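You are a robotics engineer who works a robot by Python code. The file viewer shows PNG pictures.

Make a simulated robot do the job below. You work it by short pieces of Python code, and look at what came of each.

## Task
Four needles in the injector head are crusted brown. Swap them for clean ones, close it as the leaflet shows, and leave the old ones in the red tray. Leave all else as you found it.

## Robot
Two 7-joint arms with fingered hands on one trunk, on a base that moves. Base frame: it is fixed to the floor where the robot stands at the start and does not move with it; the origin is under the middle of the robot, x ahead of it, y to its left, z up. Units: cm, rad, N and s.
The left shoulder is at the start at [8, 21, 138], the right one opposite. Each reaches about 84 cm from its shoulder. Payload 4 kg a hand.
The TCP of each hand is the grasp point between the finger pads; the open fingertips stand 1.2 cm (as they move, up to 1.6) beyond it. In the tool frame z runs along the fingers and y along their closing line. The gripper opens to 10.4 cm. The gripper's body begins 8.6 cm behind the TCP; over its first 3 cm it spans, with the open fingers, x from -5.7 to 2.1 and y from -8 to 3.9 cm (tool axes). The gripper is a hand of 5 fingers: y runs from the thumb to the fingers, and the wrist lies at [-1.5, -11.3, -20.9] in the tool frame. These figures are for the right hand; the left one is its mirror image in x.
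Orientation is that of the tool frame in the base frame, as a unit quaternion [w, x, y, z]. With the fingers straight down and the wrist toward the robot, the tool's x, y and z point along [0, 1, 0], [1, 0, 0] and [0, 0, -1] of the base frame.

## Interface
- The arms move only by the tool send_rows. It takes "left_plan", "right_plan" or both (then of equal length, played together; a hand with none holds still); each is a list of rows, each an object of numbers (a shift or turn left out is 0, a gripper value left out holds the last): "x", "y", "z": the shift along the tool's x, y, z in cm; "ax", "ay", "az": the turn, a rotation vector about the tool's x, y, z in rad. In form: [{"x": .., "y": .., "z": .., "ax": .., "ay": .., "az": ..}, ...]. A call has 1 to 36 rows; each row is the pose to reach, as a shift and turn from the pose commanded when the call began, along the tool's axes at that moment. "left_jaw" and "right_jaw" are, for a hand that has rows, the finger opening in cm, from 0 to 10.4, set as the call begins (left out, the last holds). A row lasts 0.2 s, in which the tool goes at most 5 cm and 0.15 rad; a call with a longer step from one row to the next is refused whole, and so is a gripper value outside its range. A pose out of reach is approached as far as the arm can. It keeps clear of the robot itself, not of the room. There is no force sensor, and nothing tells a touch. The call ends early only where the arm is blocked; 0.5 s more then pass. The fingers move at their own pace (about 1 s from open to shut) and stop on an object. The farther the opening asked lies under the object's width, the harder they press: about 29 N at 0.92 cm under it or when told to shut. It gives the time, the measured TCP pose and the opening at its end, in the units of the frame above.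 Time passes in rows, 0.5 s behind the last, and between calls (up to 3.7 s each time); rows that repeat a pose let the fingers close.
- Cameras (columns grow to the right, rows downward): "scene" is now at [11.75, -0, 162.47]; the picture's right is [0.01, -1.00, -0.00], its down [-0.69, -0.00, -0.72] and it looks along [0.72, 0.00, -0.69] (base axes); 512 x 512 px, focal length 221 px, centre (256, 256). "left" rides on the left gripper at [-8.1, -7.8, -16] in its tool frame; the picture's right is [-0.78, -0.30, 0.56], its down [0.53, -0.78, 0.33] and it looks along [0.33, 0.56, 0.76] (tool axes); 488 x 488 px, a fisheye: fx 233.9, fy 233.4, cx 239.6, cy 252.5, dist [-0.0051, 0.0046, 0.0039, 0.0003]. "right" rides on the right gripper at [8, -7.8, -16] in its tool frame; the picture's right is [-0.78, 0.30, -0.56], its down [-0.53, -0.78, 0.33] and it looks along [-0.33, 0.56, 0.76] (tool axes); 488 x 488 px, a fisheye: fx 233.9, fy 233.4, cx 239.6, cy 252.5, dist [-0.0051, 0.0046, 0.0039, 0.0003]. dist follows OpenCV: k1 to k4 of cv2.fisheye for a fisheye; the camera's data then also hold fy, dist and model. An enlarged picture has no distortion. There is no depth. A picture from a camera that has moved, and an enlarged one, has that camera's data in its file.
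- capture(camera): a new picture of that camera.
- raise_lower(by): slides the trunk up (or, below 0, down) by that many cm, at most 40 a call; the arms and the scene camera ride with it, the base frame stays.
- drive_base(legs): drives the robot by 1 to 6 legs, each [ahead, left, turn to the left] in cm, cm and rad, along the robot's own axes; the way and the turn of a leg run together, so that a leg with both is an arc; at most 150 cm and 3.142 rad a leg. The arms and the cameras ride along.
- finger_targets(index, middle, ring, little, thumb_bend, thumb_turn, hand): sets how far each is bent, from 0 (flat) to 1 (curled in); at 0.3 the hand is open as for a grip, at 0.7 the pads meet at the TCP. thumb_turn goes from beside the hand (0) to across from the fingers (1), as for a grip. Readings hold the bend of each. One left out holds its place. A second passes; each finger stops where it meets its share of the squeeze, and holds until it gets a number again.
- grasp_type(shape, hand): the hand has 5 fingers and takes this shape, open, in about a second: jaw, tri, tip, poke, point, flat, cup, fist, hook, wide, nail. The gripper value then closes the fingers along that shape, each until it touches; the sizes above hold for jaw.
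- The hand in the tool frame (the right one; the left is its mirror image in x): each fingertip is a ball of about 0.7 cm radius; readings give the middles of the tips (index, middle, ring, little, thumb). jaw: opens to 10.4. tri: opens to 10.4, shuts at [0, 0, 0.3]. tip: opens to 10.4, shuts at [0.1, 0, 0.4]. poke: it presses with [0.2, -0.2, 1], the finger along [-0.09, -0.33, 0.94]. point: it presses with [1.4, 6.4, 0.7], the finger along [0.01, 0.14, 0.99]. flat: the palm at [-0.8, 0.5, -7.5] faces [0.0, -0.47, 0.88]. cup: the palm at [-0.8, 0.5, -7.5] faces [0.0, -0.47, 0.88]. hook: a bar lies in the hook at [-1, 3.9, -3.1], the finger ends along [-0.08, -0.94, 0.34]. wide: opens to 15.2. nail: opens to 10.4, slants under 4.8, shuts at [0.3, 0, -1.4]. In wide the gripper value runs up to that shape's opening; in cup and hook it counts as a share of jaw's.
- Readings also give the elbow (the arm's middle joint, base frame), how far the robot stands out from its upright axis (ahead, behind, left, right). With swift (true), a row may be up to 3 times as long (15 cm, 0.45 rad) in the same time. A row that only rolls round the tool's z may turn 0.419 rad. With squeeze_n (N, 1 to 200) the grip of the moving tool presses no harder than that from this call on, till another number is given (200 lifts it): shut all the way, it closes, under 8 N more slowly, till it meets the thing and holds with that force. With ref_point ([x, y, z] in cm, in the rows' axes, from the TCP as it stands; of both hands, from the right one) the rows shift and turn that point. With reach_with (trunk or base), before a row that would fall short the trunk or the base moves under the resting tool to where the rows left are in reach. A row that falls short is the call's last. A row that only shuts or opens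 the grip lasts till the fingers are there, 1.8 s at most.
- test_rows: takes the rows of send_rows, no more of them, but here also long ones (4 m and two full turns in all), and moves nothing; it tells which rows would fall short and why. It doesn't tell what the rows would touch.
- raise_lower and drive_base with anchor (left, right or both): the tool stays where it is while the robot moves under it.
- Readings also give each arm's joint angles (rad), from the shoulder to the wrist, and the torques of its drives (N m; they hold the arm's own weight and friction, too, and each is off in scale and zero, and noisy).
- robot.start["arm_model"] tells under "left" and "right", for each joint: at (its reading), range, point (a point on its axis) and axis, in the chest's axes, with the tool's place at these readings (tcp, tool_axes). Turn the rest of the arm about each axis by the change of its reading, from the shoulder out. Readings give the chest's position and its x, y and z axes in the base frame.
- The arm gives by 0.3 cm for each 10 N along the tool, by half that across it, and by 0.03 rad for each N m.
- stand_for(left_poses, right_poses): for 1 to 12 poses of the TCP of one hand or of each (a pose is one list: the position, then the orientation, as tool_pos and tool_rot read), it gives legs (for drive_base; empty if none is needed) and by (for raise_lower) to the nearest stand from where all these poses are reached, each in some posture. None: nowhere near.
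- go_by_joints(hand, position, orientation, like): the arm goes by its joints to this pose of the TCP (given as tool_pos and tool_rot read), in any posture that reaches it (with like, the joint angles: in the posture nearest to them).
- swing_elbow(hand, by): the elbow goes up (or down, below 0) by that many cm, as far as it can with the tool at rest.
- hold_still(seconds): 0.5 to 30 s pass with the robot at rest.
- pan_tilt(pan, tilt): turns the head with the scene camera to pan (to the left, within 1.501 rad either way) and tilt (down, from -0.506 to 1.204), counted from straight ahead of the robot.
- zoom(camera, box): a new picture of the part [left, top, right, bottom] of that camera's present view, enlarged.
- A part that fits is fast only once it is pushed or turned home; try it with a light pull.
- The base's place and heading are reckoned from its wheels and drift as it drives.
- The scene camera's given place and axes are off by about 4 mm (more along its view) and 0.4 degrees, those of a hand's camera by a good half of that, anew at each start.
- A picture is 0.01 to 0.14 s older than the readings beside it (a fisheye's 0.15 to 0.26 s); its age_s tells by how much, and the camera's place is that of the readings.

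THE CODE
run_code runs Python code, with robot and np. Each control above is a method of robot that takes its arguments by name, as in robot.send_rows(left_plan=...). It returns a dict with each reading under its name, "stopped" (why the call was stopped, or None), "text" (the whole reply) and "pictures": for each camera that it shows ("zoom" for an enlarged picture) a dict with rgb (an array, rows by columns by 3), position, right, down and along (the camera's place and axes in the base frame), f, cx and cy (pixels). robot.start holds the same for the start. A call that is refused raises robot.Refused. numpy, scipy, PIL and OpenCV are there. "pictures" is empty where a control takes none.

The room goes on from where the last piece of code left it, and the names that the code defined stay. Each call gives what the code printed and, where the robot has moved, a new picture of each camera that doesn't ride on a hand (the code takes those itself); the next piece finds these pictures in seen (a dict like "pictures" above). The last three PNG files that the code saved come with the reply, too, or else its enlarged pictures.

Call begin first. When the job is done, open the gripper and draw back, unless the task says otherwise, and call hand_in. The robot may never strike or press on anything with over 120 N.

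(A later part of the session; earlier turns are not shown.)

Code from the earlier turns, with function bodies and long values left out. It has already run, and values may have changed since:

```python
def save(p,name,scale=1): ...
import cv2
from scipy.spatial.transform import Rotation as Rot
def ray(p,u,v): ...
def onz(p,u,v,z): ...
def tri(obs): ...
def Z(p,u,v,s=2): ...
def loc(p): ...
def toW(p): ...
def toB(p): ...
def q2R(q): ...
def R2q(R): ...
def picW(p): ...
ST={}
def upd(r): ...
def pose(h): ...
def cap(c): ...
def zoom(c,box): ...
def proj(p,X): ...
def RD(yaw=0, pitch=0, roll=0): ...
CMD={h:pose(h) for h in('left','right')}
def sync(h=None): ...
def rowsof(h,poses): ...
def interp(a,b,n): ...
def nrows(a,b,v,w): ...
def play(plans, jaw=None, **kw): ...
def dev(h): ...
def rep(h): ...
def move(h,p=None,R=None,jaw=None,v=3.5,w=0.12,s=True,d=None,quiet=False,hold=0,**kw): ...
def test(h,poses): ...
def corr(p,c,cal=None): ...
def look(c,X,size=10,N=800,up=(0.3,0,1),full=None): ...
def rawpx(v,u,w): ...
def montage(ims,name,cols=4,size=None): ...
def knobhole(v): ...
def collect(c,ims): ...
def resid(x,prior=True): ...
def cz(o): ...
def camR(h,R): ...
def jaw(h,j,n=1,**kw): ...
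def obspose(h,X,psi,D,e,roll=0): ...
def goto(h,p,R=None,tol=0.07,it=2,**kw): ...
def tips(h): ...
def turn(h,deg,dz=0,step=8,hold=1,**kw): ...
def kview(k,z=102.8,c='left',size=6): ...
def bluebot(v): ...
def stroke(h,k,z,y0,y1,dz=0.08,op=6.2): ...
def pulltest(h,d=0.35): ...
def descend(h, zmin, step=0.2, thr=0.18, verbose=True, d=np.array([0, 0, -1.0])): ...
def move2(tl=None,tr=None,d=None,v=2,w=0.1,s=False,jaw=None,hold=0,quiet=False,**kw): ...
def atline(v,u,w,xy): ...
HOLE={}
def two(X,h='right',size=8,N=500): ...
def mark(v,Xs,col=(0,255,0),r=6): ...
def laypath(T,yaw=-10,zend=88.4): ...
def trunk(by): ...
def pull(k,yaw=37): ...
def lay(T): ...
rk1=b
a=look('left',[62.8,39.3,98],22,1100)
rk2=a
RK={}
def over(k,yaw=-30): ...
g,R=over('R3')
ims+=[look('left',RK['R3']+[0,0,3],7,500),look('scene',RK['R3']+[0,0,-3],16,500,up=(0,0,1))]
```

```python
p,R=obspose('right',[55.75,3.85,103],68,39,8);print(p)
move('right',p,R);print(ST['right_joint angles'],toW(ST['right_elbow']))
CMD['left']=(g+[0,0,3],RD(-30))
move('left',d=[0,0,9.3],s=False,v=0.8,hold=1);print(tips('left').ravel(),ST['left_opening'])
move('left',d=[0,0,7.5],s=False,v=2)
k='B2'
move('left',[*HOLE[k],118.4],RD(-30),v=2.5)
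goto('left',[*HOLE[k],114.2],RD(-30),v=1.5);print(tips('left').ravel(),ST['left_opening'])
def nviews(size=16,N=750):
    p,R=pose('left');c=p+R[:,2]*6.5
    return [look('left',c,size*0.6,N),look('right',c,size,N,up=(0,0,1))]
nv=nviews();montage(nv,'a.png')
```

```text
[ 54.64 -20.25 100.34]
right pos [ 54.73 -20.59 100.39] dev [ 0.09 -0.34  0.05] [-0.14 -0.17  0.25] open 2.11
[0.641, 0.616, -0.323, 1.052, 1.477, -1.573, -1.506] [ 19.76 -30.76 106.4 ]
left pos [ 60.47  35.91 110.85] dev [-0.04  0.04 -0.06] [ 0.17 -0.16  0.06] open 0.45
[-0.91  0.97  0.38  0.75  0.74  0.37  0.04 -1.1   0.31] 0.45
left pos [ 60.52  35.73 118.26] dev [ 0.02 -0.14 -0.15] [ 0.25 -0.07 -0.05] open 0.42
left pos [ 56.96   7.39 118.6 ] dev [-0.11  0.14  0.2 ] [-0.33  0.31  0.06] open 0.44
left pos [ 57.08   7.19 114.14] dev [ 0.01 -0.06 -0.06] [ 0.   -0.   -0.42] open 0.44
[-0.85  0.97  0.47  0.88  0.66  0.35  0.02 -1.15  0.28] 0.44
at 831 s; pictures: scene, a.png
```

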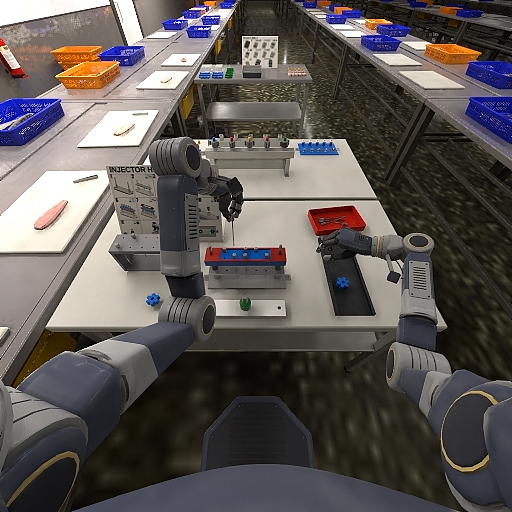

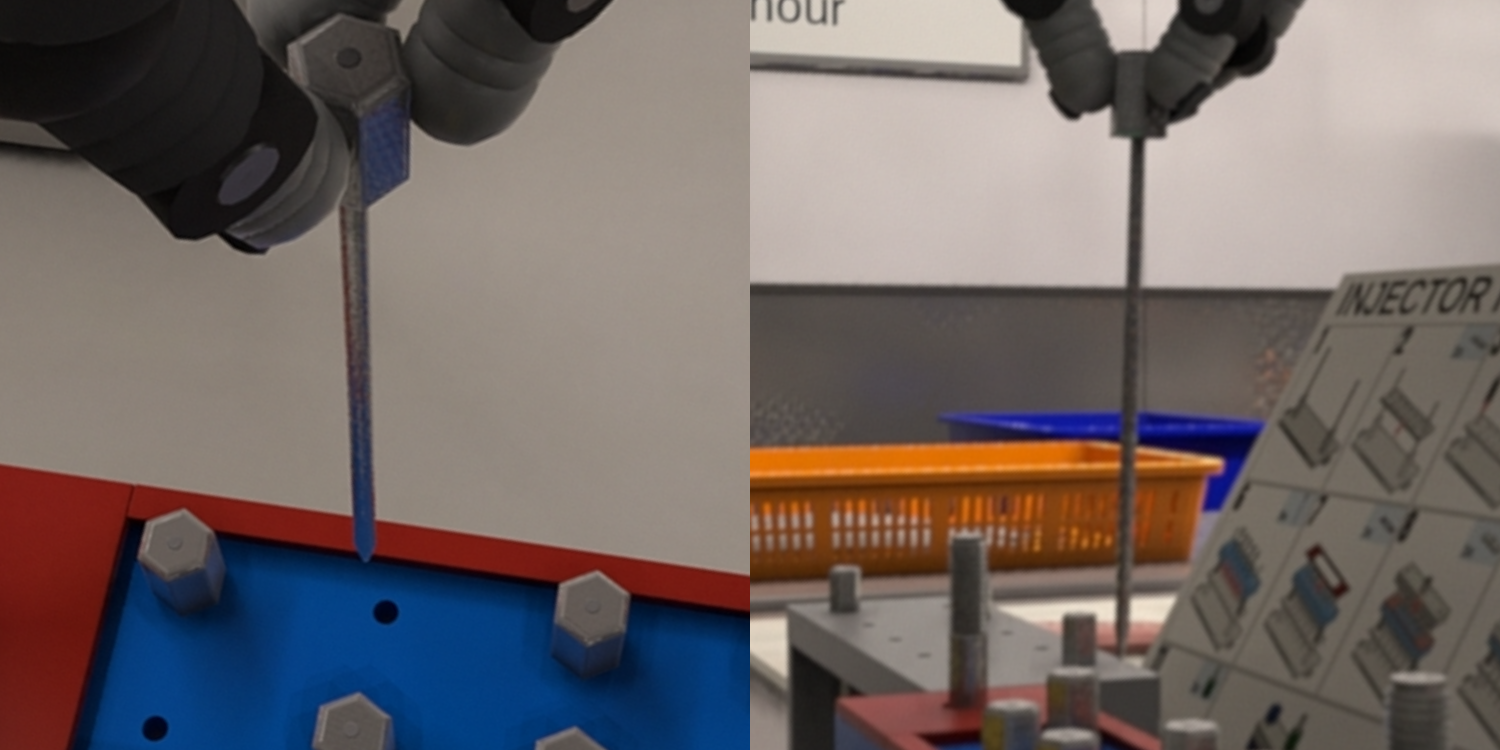

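```python
def needle(nv,top,tip):
    A,e1=tri([(nv[0],*top[0]),(nv[1],*top[1])]);B,e2=tri([(nv[0],*tip[0]),(nv[1],*tip[1])])
    p,R=pose('left');d=(B-A)/np.linalg.norm(B-A)
    print('top',A,e1,'tip',B,e2,'len',np.linalg.norm(B-A),'tilt deg',np.degrees(d[:2]))
    ND['top']=R.T@(A-p);ND['tip']=R.T@(B-p);print(ND)
def upright(yaw=-30):
    R=RD(yaw);d=ND['tip']-ND['top'];d=R@d/np.linalg.norm(d)
    ax=np.cross(d,[0,0,-1]);return Rot.from_rotvec(ax/np.linalg.norm(ax)*np.arcsin(np.linalg.norm(ax))).as_matrix()@R
ND={};ZP=98.72
needle(nv,[(349,57),(391,49)],[(366,562),(371,657)])
print('hole',onz(nv[0],385,612,ZP),HOLE[k],onz(nv[0],155,728,ZP),HOLE['F1'])
def hover(k,h=0.4):
    R=upright();goto('left',np.r_[HOLE[k],ZP+h]-R@ND['tip'],R,v=0.8)
def tviews(k,size=4,N=500):
    X=np.r_[HOLE[k],ZP+0.4]
    vs=[look('left',X,size,N),look('right',X,size,N,up=(0,0,1)),look('scene',X,size,N,up=(0,0,1))]
    montage([cv2.convertScaleAbs(v['rgb'],alpha=1.5) for v in vs],'a.png');return vs
hover(k);tv=tviews(k)
```

```text
top [ 57.27   7.05 114.49] [0.14, 0.14] tip [ 56.98   7.56 101.5 ] [0.16, 0.16] len 13.004746413845059 tilt deg [-1.29  2.26]
{'top': array([-0.03,  0.24, -0.35]), 'tip': array([ 0.26, -0.27, 12.64])}
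hole [57.    7.47 98.72] [57.07  7.25] [54.42 10.88 98.72] [54.48 10.65]
left pos [ 56.87   7.41 111.76] dev [-0.02  0.03 -0.  ] [-0.06  0.03 -0.06] open 0.44
at 832 s; pictures: scene, a.png
```

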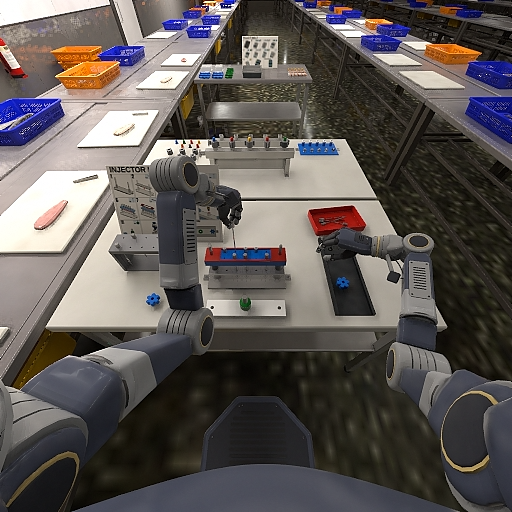

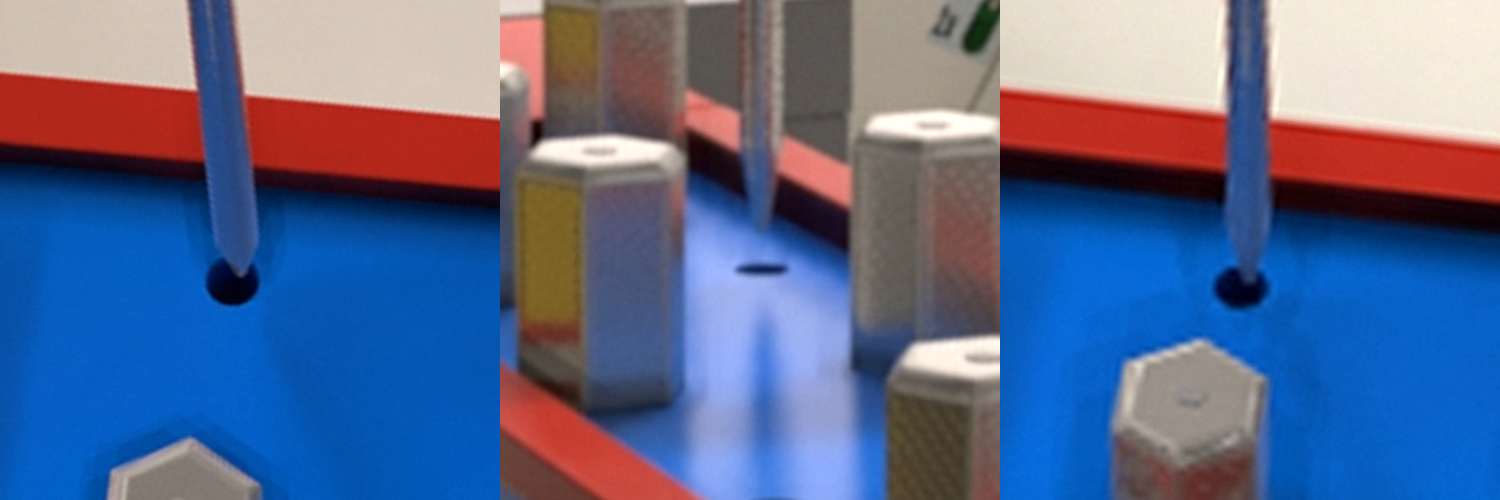

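```python
def reloff(vs,pairs,X):
    A=[];b=[]
    for v,pr in zip(vs,pairs):
        if pr is None: continue
        J=np.array([(proj(v,X+e*0.1)-proj(v,X-e*0.1))/0.2 for e in np.eye(3)]).T
        A+=list(J);b+=list(np.array(pr[0],float)-np.array(pr[1],float))
    A=np.array(A);b=np.array(b);x=np.linalg.lstsq(A,b,rcond=None)[0];print('offset',x.round(3),'res px',(A@x-b).round(1));return x
o=reloff(tv,[((241,277),(232,282)),((262,234),(262,269)),((250,283),(241,287))],np.r_[HOLE[k],ZP])
move('left',d=[-o[0],-o[1],0],s=False,hold=1);tv=tviews(k)
```

```text
offset [-0.08 -0.1   0.27] res px [ 0.3  2.5 -4.7  5.   1.2 -9. ]
left pos [ 56.87   7.53 111.55] dev [-0.09  0.06 -0.21] [ 0.02  0.11 -0.06] open 0.44
at 832 s; pictures: scene, a.png
```

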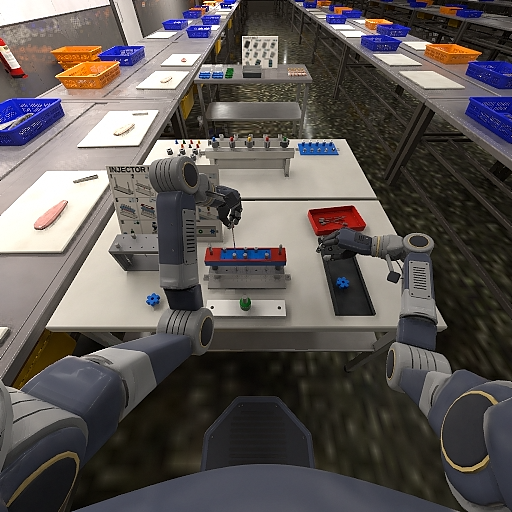

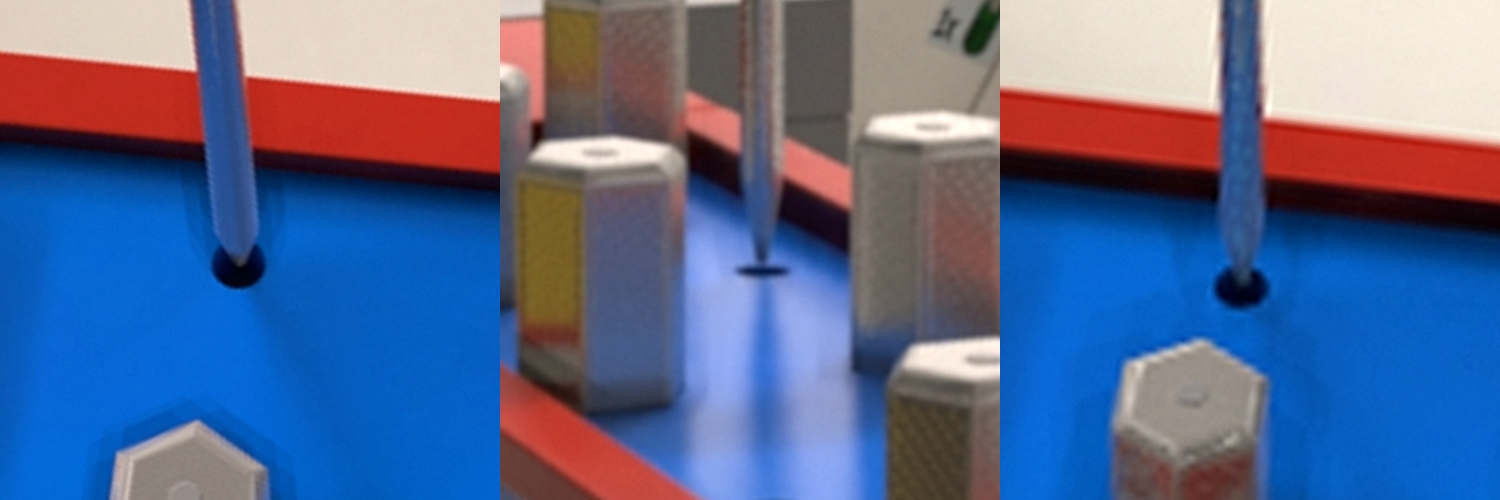

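```python
zc0=CMD['left'][0][2]
move('left',d=[0,0,-0.6],s=False,v=0.15);tv=tviews(k)
if dev('left')[0][2]<0.15:
    move('left',d=[0,0,-1.0],s=False,v=0.2);tv=tviews(k)
print(tips('left').ravel())
p,R=pose('left');c=p+R[:,2]*6
nv=[look('scene',c,16,750,up=(0,0,1)),look('right',c,16,750,up=(0,0,1))]
montage([mark(v,[np.r_[HOLE[k],z] for z in(ZP,p[2]-1.5)]) for v in nv],'b.png')
```

```text
left pos [ 56.9    7.53 111.11] dev [-0.07  0.05 -0.05] [ 0.02  0.11 -0.06] open 0.53
left pos [ 56.88   7.72 110.1 ] dev [-0.08  0.24 -0.06] [ 0.02  0.11 -0.06] open 0.5
[-0.74  0.91  0.41  0.88  0.66  0.35  0.03 -1.08  0.25]
at 835 s; pictures: scene, a.png, b.png
```

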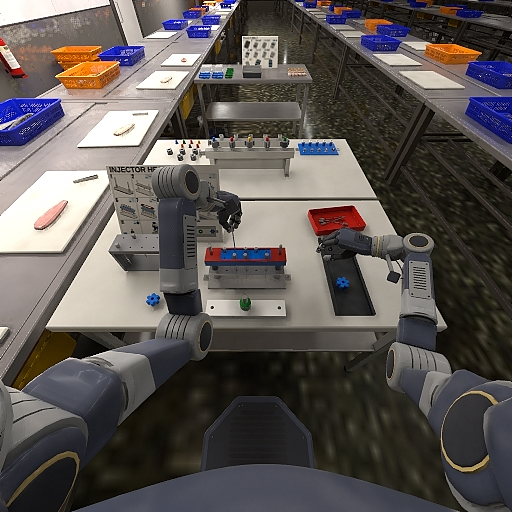

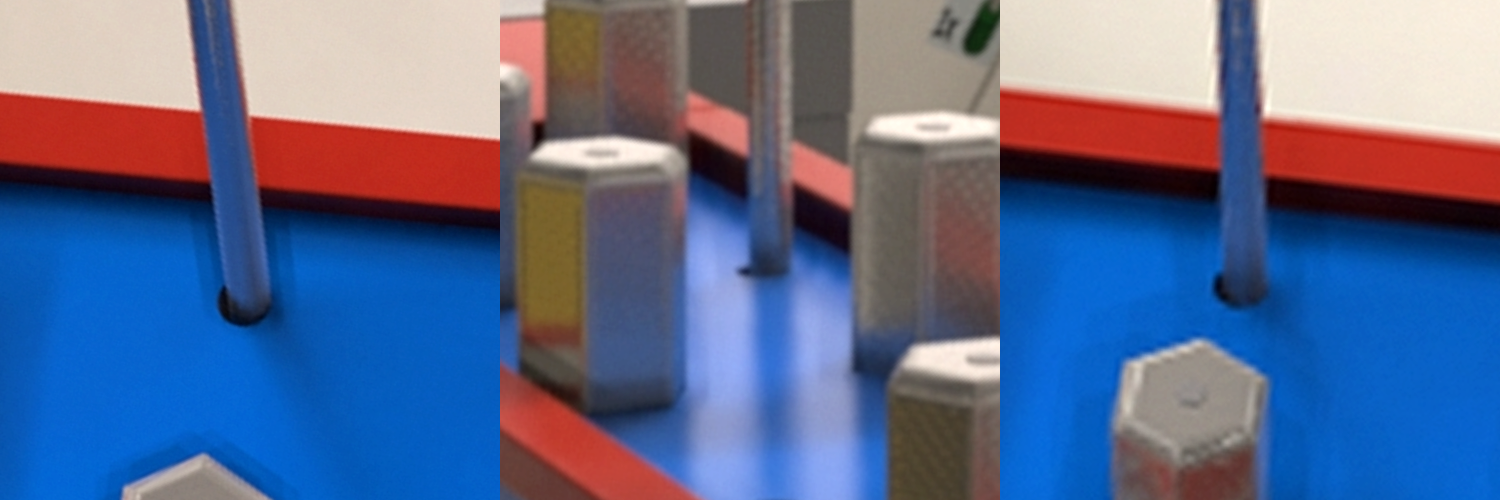

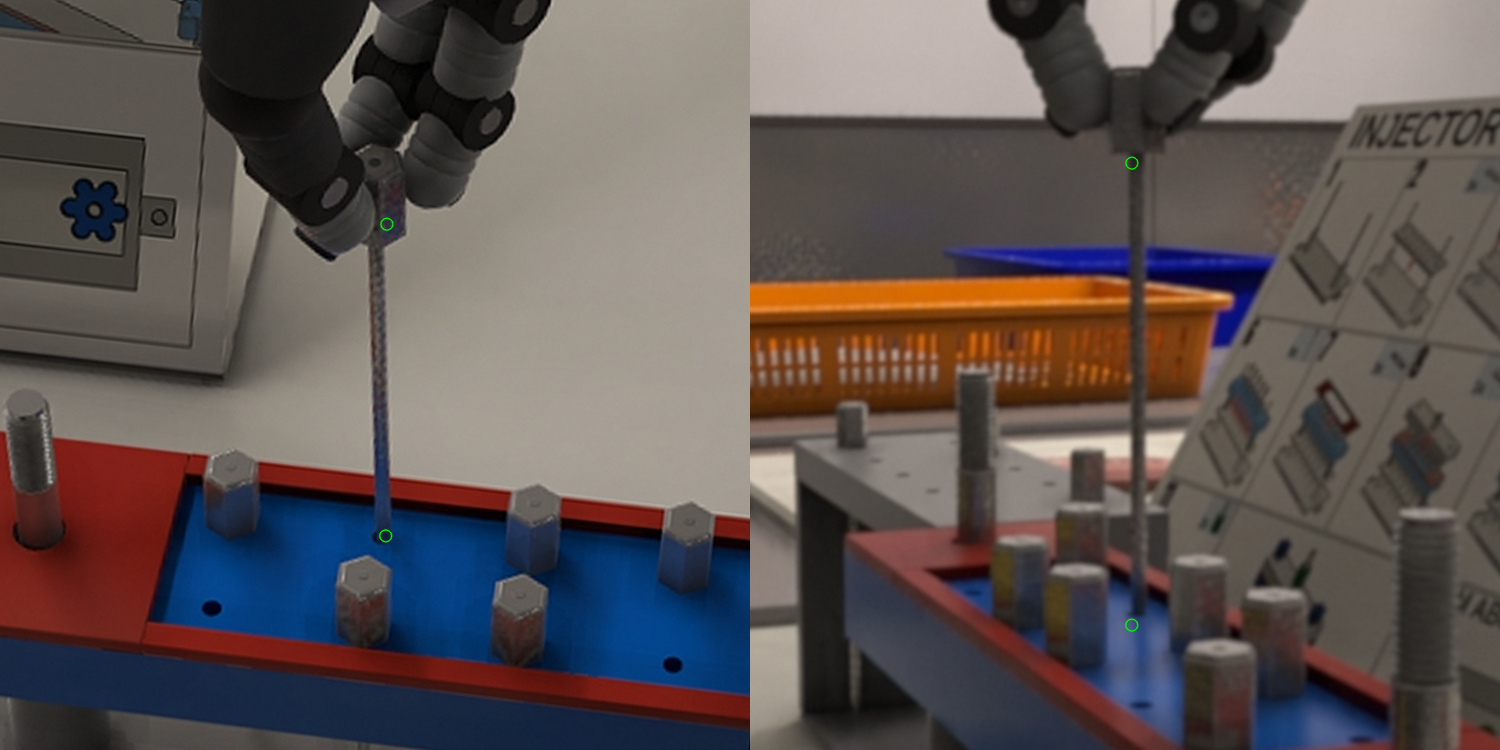

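```python
def feed(zend=101.7,dxy=(0,0)):
    first=True
    while CMD['left'][0][2]>zend+1e-3:
        z=CMD['left'][0][2];st=min(z-zend,0.6 if 103.0<z<105.3 else 1.2)
        d=[dxy[0],dxy[1],-st] if first else [0,0,-st];first=False
        r=move('left',d=d,s=False,v=0.3,quiet=True)
        print(round(CMD['left'][0][2],2),dev('left')[0],tips('left')[:,2],ST['left_opening'])
        if dev('left')[0][2]>0.28 or r['stopped']: return False
    return True
ok=feed(101.7,(0,-0.1));print(ok)
vs=[look('left',np.r_[HOLE[k],101],8,600),look('right',np.r_[HOLE[k],96],16,600,up=(0,0,1)),look('scene',np.r_[HOLE[k],96],16,600,up=(0,0,1))];montage(vs,'a.png')
```

```text
108.96 [-0.03  0.16  0.05] [0.41 0.35 0.25] 0.5
107.76 [ 0.01  0.21 -0.04] [0.41 0.35 0.25] 0.5
106.56 [0.08 0.19 0.12] [0.41 0.35 0.25] 0.5
105.36 [-0.03  0.2  -0.04] [0.41 0.35 0.25] 0.5
104.16 [-0.06  0.07  0.03] [0.41 0.35 0.25] 0.5
103.56 [ 0.04  0.14 -0.  ] [0.41 0.35 0.25] 0.5
102.96 [ 0.05  0.03 -0.03] [0.4  0.35 0.25] 0.49
101.76 [-0.02  0.13 -0.02] [0.4  0.35 0.28] 0.49
101.7 [-0.02  0.14  0.04] [0.4  0.35 0.28] 0.49
True
at 844 s; pictures: scene, a.png
```

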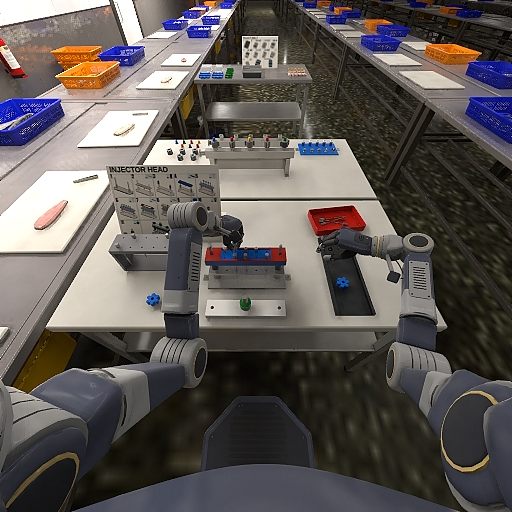

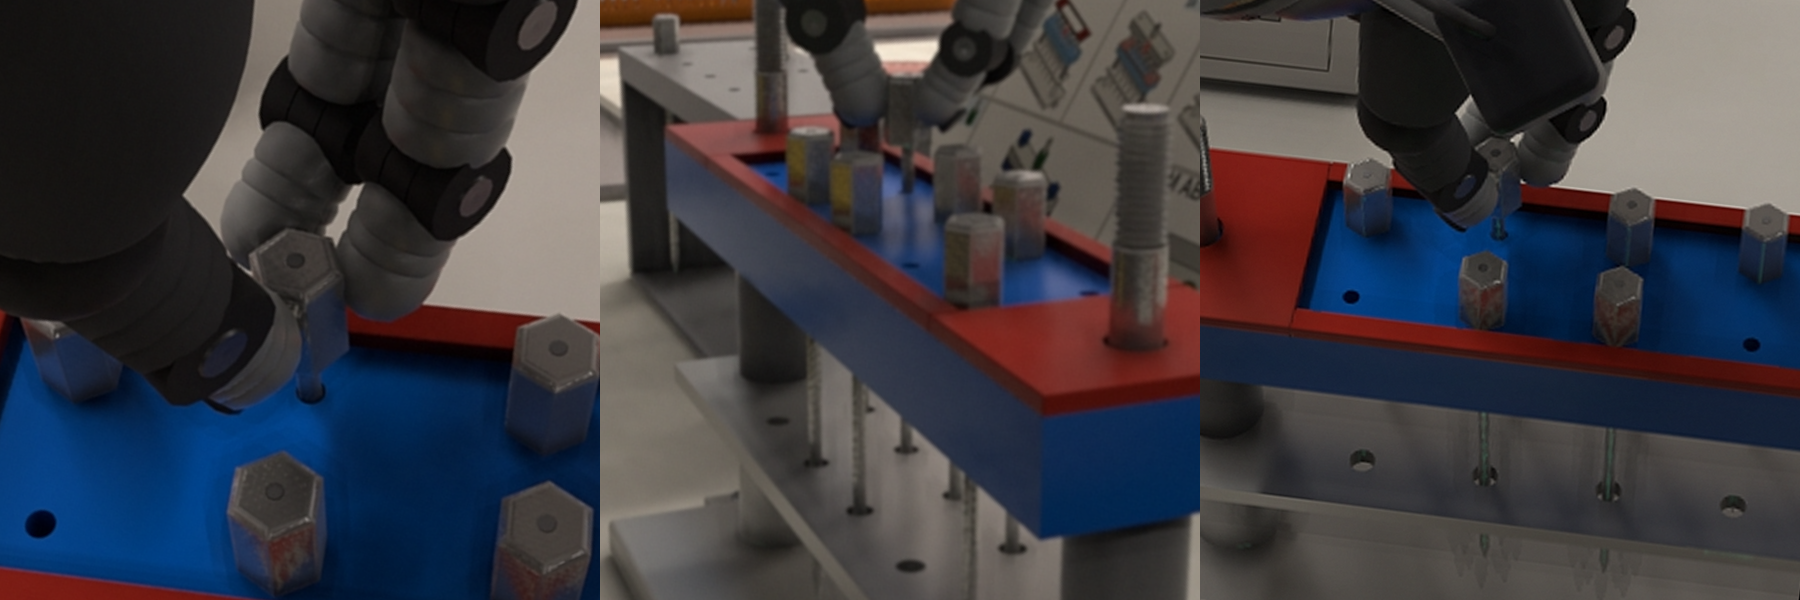

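```python
jaw('left',2.2,6)
move('left',d=[0,0,5],v=1.5)
vs=[look('left',np.r_[HOLE[k],100],8,600),look('right',np.r_[HOLE[k],100],8,600,up=(0,0,1)),look('scene',np.r_[HOLE[k],100],8,600,up=(0,0,1))]
montage([mark(v,[np.r_[HOLE[j],100.52] for j in('B1','B2','B3','F2')]) for v in vs],'a.png')
```

```text
left pos [ 57.01   7.48 106.61] dev [ 0.01 -0.09  0.01] [-0.08 -0.08  0.  ] open 2.23
at 847 s; pictures: scene, a.png
```

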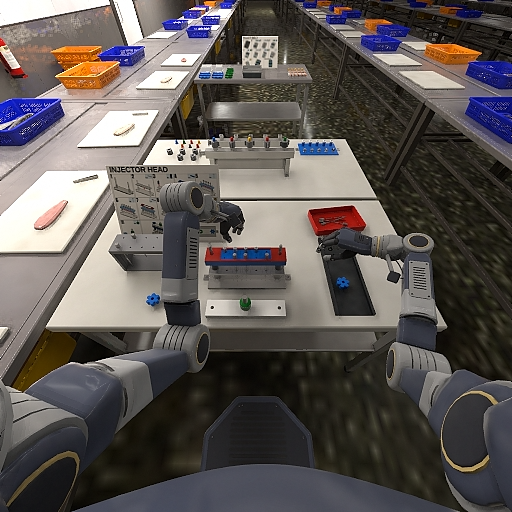

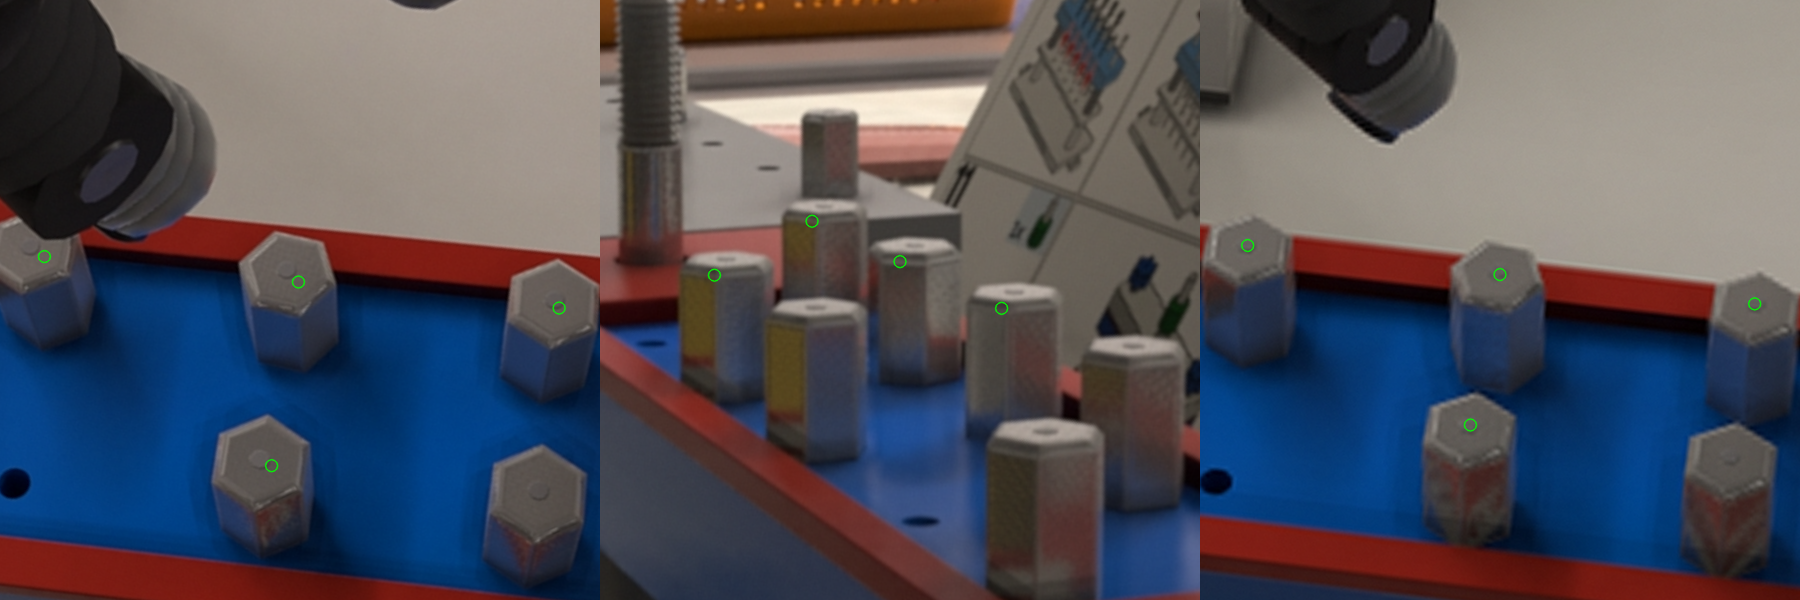

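```python
def fetch(rk,k):
    g,R=over(rk)
    move('left',[*pose('left')[0][:2],110],R,jaw=2.6)
    move('left',g+[0,0,11],R);goto('left',g+[0,0,2.2],R,v=2);goto('left',g,R,v=0.7)
    ims=[look('left',RK[rk],7,500)]
    jaw('left',0,10,squeeze_n=6);print(tips('left').ravel(),ST['left_opening'])
    ims+=[look('left',RK[rk],7,500)]
    move('left',d=[0,0,2],s=False,v=0.5);print(tips('left').ravel(),ST['left_opening'])
    ims+=[look('left',RK[rk]+[0,0,2],7,500)];montage(ims,'b.png')
    t_=tips('left')
    if t_[2,1]>-0.7 and t_[0,1]<0.5: print('no grip?');return None
    move('left',d=[0,0,10.3],s=False,v=0.8,hold=1);print(tips('left').ravel(),ST['left_opening'])
    move('left',d=[0,0,7.5],s=False,v=2)
    move('left',[*HOLE[k],118.4],RD(-30),v=2.5)
    goto('left',[*HOLE[k],114.2],RD(-30),v=1.5);print(tips('left').ravel(),ST['left_opening'])
    nv=nviews();montage(nv,'a.png');return nv
k='B5';nv=fetch('R4',k)
```

```text
left pos [ 57.03   7.57 110.  ] dev [ 0.01  0.09 -0.  ] [-0.08  0.08 -0.05] open 2.56
left pos [ 64.7   31.89 109.52] dev [-0.2   0.02 -0.09] [-0.17  0.16 -0.05] open 2.58
left pos [ 64.98  31.77 100.93] dev [ 0.07 -0.1   0.12] [-0.26  0.56 -0.05] open 2.58
left pos [64.98 31.97 98.66] dev [0.07 0.11 0.05] [-0.24 -0.09  0.06] open 2.58
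[-0.82  1.15  0.42  0.88  0.66  0.36 -0.02 -1.01  0.28] 0.18
left pos [ 64.8   31.81 100.69] dev [-0.11 -0.06  0.08] [-0.16 -0.   -0.05] open 0.21
[-0.82  1.15  0.42  0.79  0.72  0.44 -0.02 -1.01  0.28] 0.21
left pos [ 64.88  32.   111.05] dev [-0.03  0.13  0.14] [-0.16 -0.    0.17] open 0.21
[-0.82  1.15  0.42  0.79  0.72  0.44 -0.02 -1.01  0.28] 0.21
left pos [ 64.89  31.79 118.55] dev [-0.02 -0.08  0.14] [-0.16 -0.    0.17] open 0.21
left pos [ 57.1   -2.72 118.2 ] dev [ 0.06  0.23 -0.2 ] [ 0.08 -0.08 -0.42] open 0.21
left pos [ 57.11  -2.85 114.21] dev [0.07 0.1  0.01] [0.08 0.08 0.06] open 0.21
[-0.82  1.15  0.42  0.79  0.72  0.44 -0.02 -1.01  0.28] 0.21
at 869 s; pictures: scene, b.png, a.png
```

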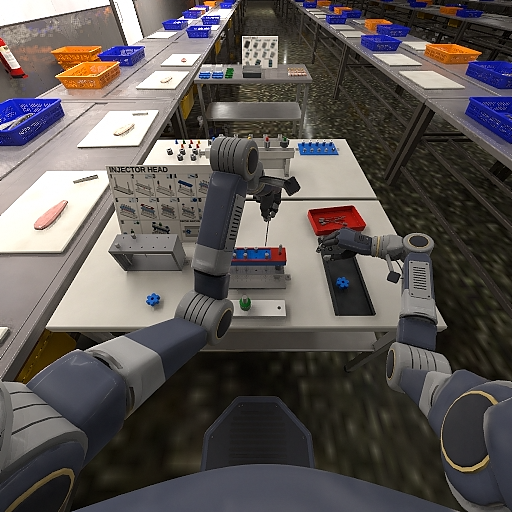

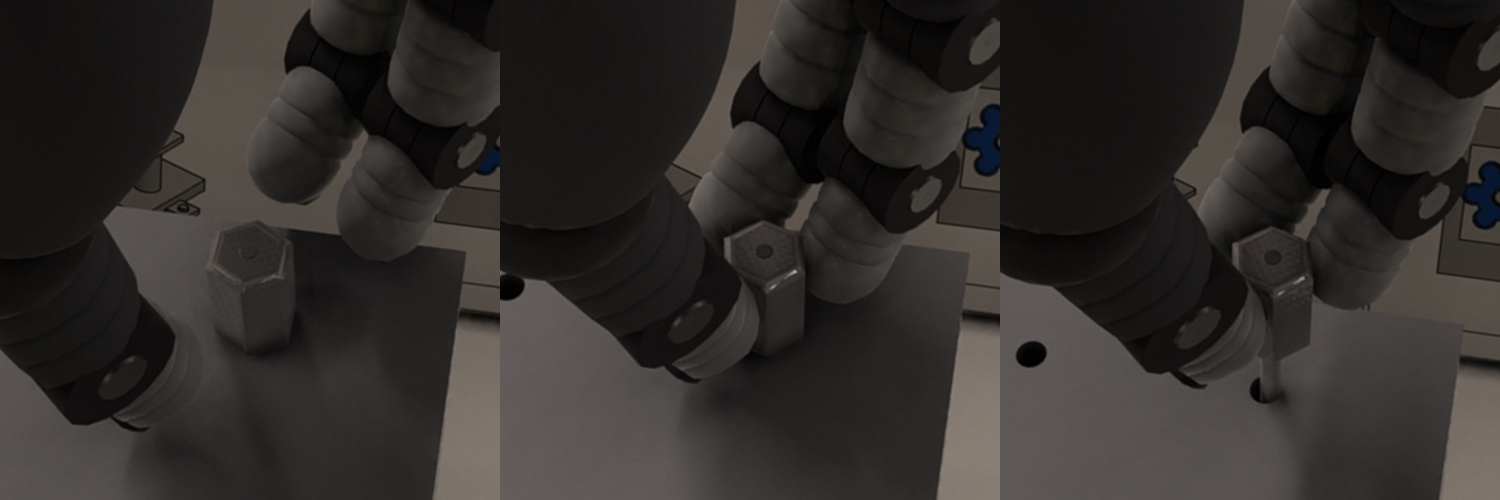

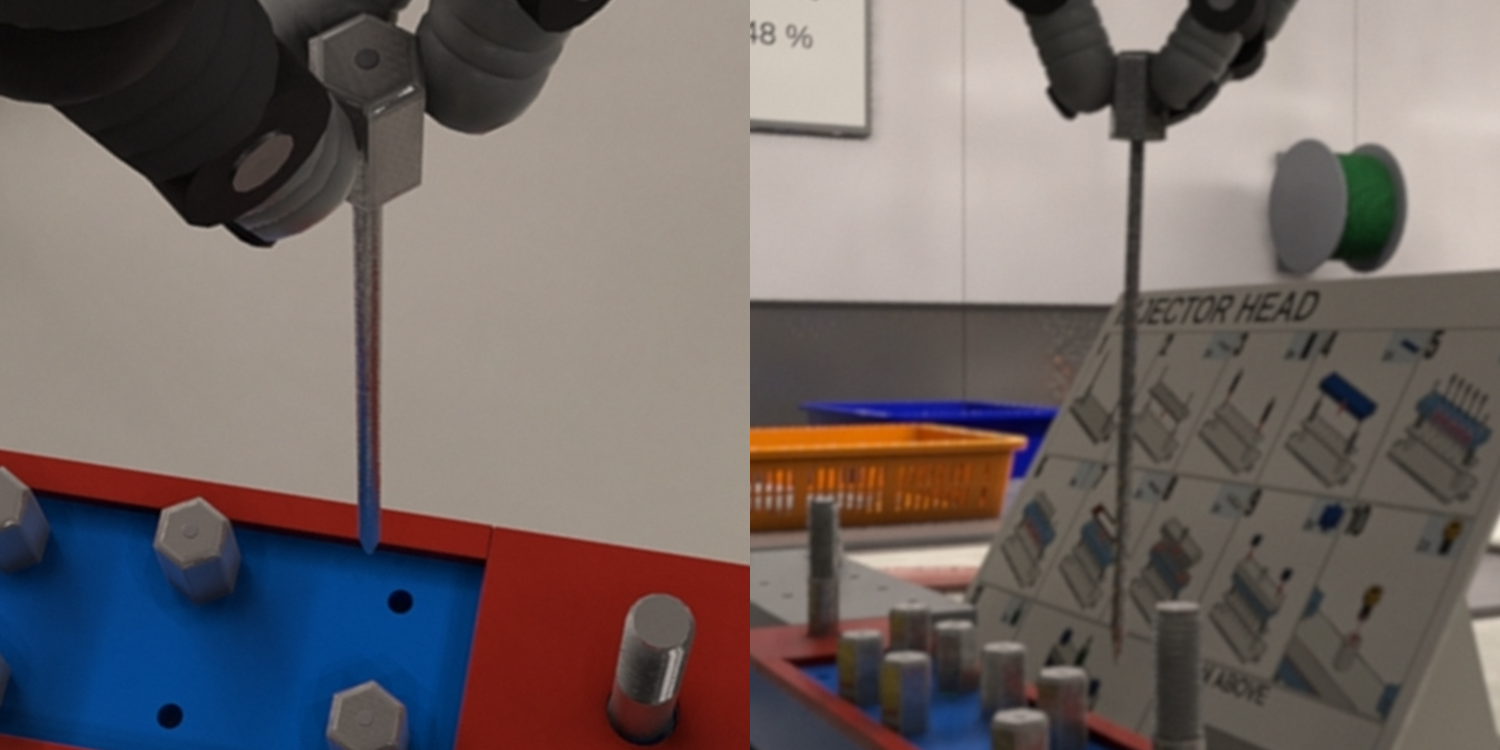

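```python
needle(nv,[(366,58),(391,51)],[(369,553),(366,664)])
print(onz(nv[0],400,601,ZP),HOLE[k])
hover(k,0.5);tv=tviews(k)
```

```text
top [ 57.26  -3.14 114.52] [0.07, 0.07] tip [ 57.06  -2.44 101.43] [0.04, 0.04] len 13.111618118803715 tilt deg [-0.88  3.07]
{'top': array([-0.17,  0.28, -0.31]), 'tip': array([ 0.33, -0.22, 12.78])}
[57.26 -2.76 98.72] [57.04 -2.95]
left pos [ 57.01  -2.73 112.04] dev [ 0.12 -0.06  0.04] [-0.06 -0.11 -0.05] open 0.19
at 871 s; pictures: scene, a.png
```

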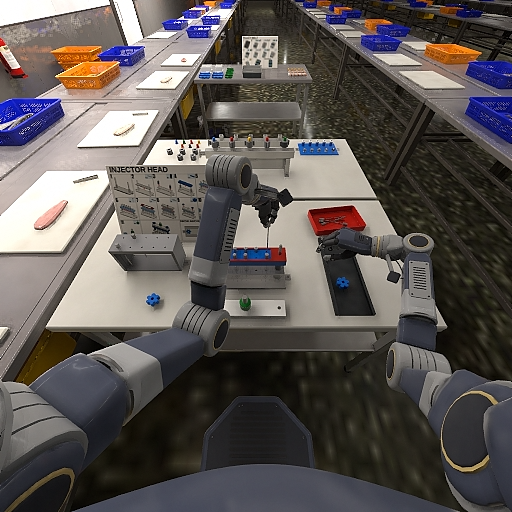

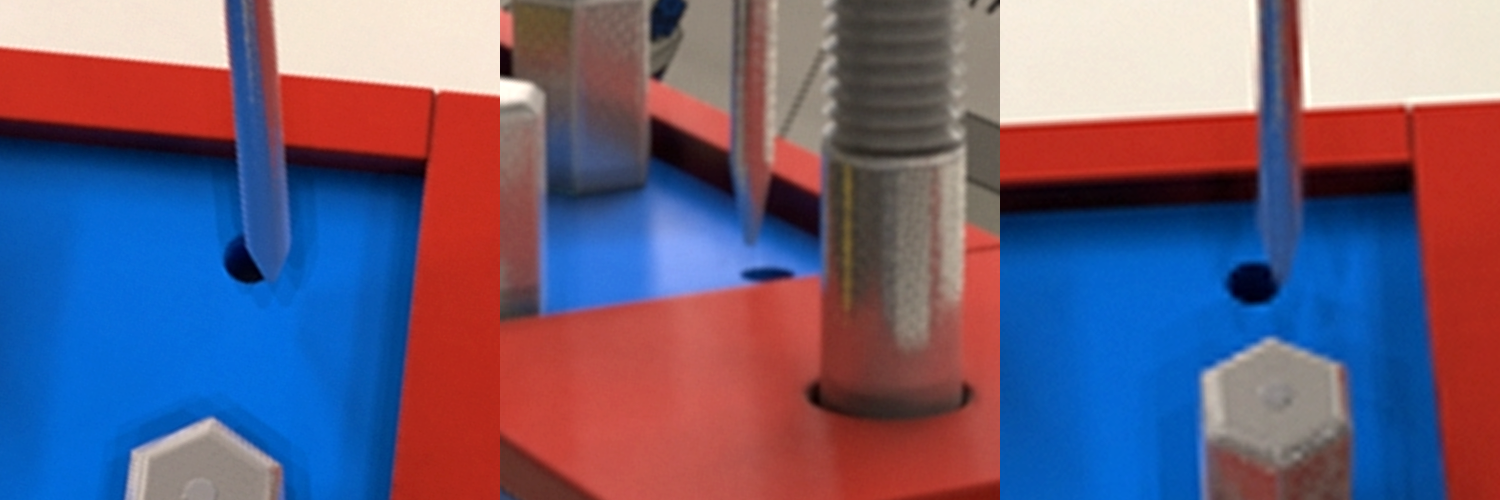

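```python
o=reloff(tv,[((273,281),(250,258)),((250,246),(268,274)),((283,285),(253,283))],np.r_[HOLE[k],ZP])
move('left',d=[-o[0],-o[1],0.3-o[2]],s=False,hold=1);tv=tviews(k)
```

```text
offset [-0.3  -0.23  0.33] res px [-0.6 -0.6 -1.2  0.9  0.9 -0.9]
left pos [ 57.29  -2.64 111.94] dev [ 0.11 -0.19 -0.04] [-0.06 -0.1   0.06] open 0.19
at 871 s; pictures: scene, a.png
```

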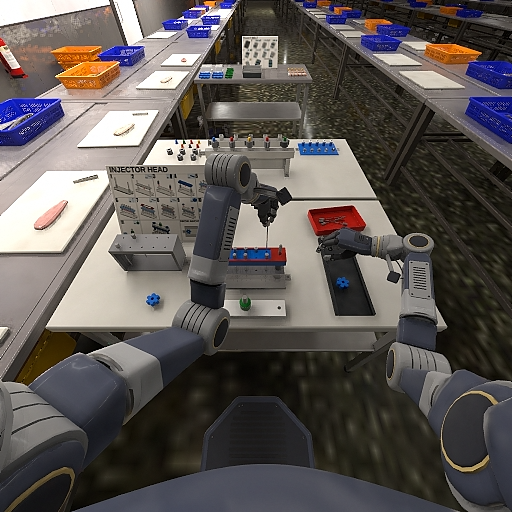

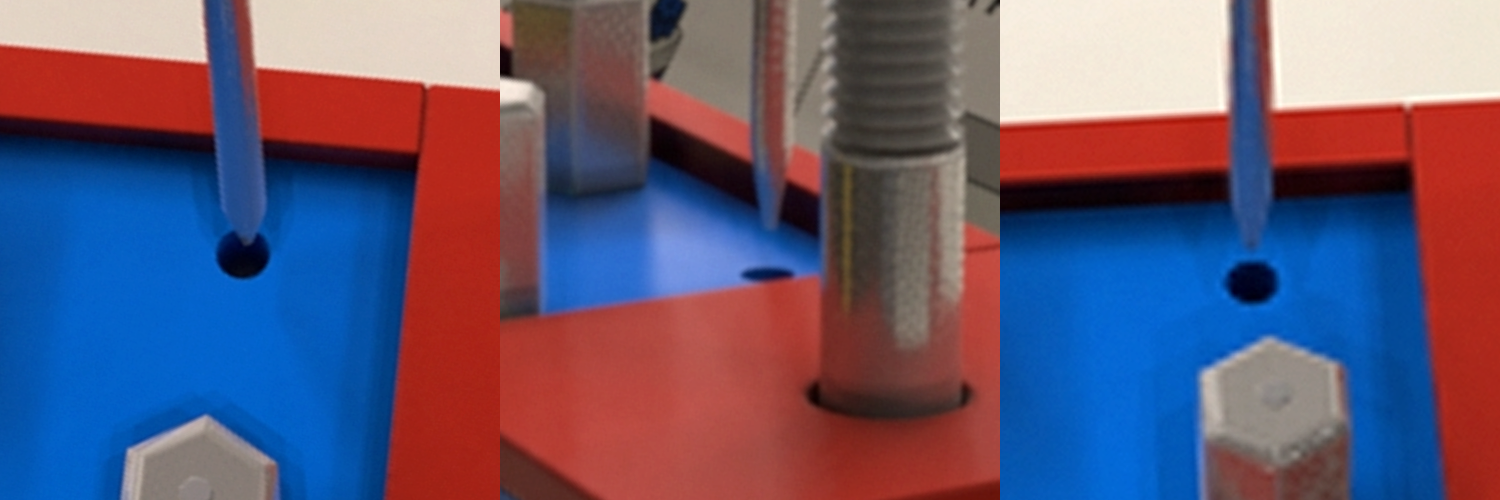

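```python
o=reloff(tv,[((248,245),(243,254)),((270,231),(268,274)),((252,251),(252,283))],np.r_[HOLE[k],ZP])
def enter(k,o):
    move('left',d=[-o[0],-o[1],-o[2]+0.15],s=False,v=0.15)
    move('left',d=[0,0,-0.6],s=False,v=0.15)
    if dev('left')[0][2]<0.2:
        move('left',d=[0,0,-1.0],s=False,v=0.2)
    tv=tviews(k)
    p,R=pose('left');c=p+R[:,2]*6
    nv=[look('scene',c,16,750,up=(0,0,1)),look('right',c,16,750,up=(0,0,1))]
    montage([mark(v,[np.r_[HOLE[k],z] for z in(ZP,p[2]-1.5)]) for v in nv],'b.png')
enter(k,o)
```

```text
offset [-0.01 -0.03  0.37] res px [-2.6 -5.1 -1.7 -0.4  4.1  3.6]
left pos [ 57.18  -2.4  111.84] dev [-0.02  0.01  0.09] [-0.06 -0.11 -0.05] open 0.25
left pos [ 57.31  -2.63 111.43] dev [ 0.11 -0.21  0.28] [-0.13 -0.35  0.06] open 0.22
at 873 s; pictures: scene, a.png, b.png
```

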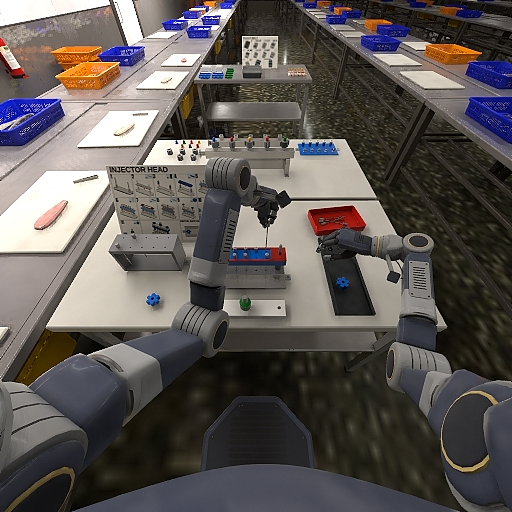

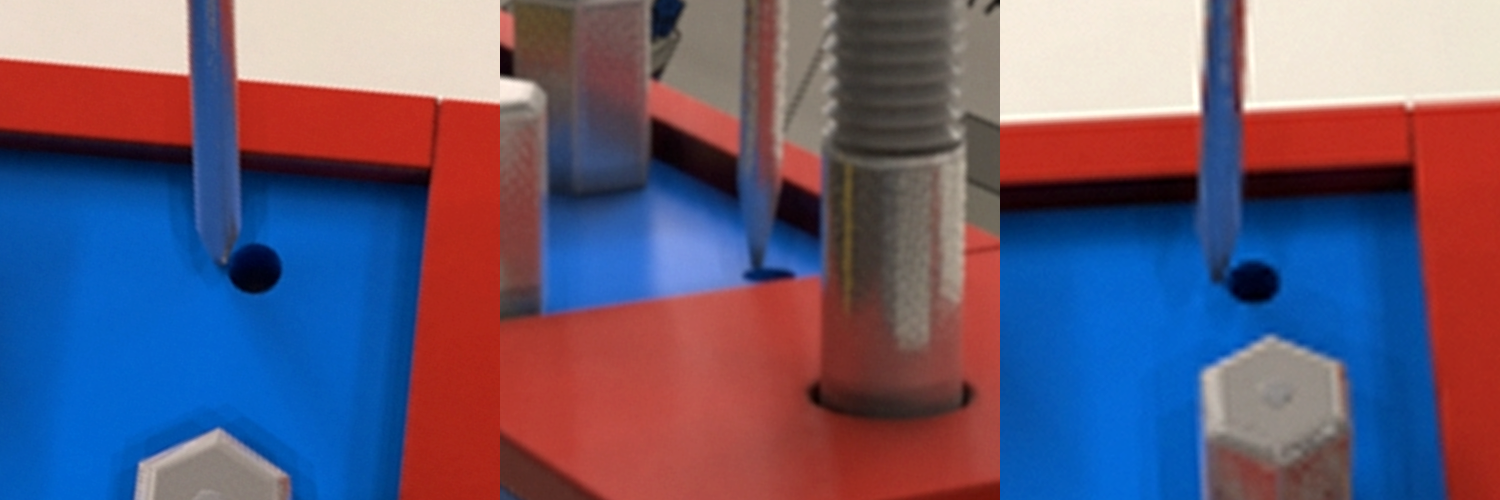

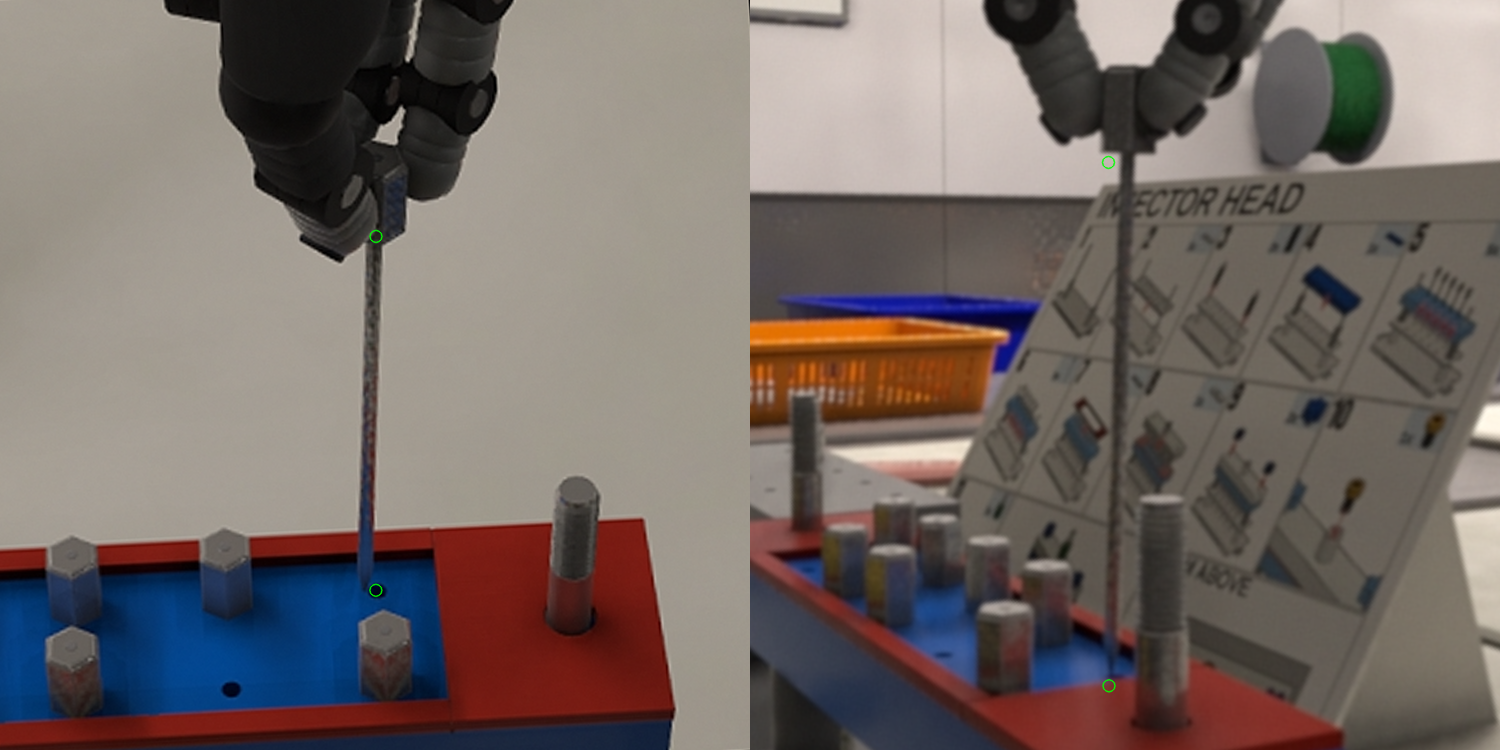

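```python
move('left',d=[0,-0.15,0.65],s=False,v=0.3,hold=1);print(tips('left').ravel());tv=tviews(k)
```

```text
left pos [ 57.36  -2.7  111.79] dev [ 0.16 -0.14 -0.01] [0.1  0.06 0.06] open 0.13
[-0.9   1.13  0.48  0.87  0.54  0.4   0.05 -0.87  0.31]
at 874 s; pictures: scene, a.png
```

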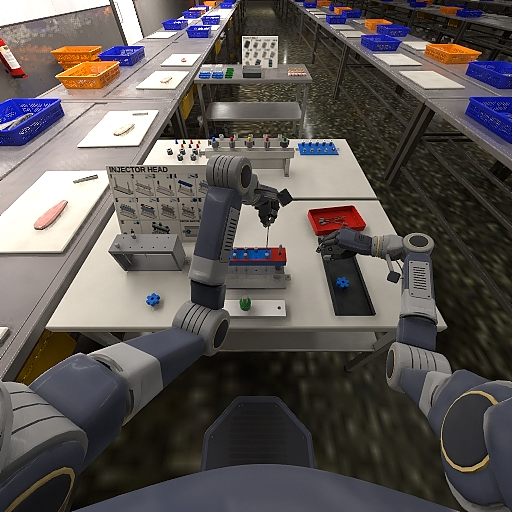

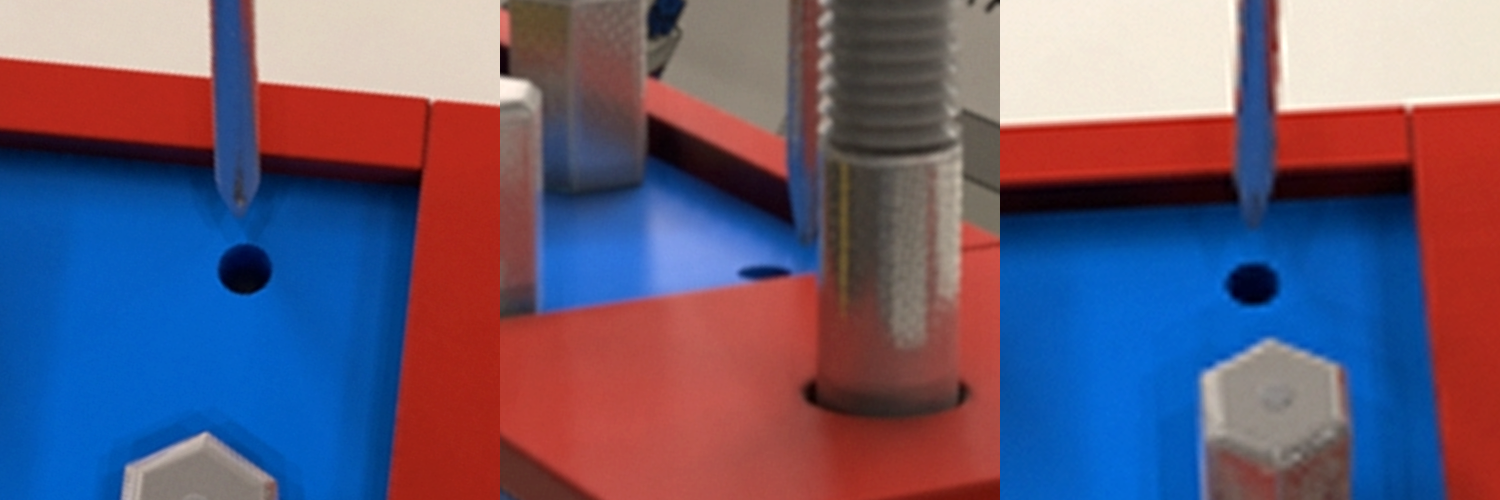

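```python
o=reloff(tv,[((238,216),(245,268)),((307,245),(264,273)),((254,230),(252,284))],np.r_[HOLE[k],ZP])
move('left',d=[-o[0],-o[1],0.18-o[2]],s=False,v=0.15,hold=3);print(tips('left').ravel());tv=tviews(k)
```

```text
offset [0.39 0.02 0.18] res px [ 9.1 -1.2 -1.4 -1.3 -7.9  2.1]
left pos [ 56.83  -2.67 111.83] dev [ 0.01 -0.09  0.03] [ 0.02 -0.02 -0.05] open 0.29
[-0.96  1.14  0.42  0.87  0.54  0.4  -0.16 -0.97  0.24]
at 876 s; pictures: scene, a.png
```

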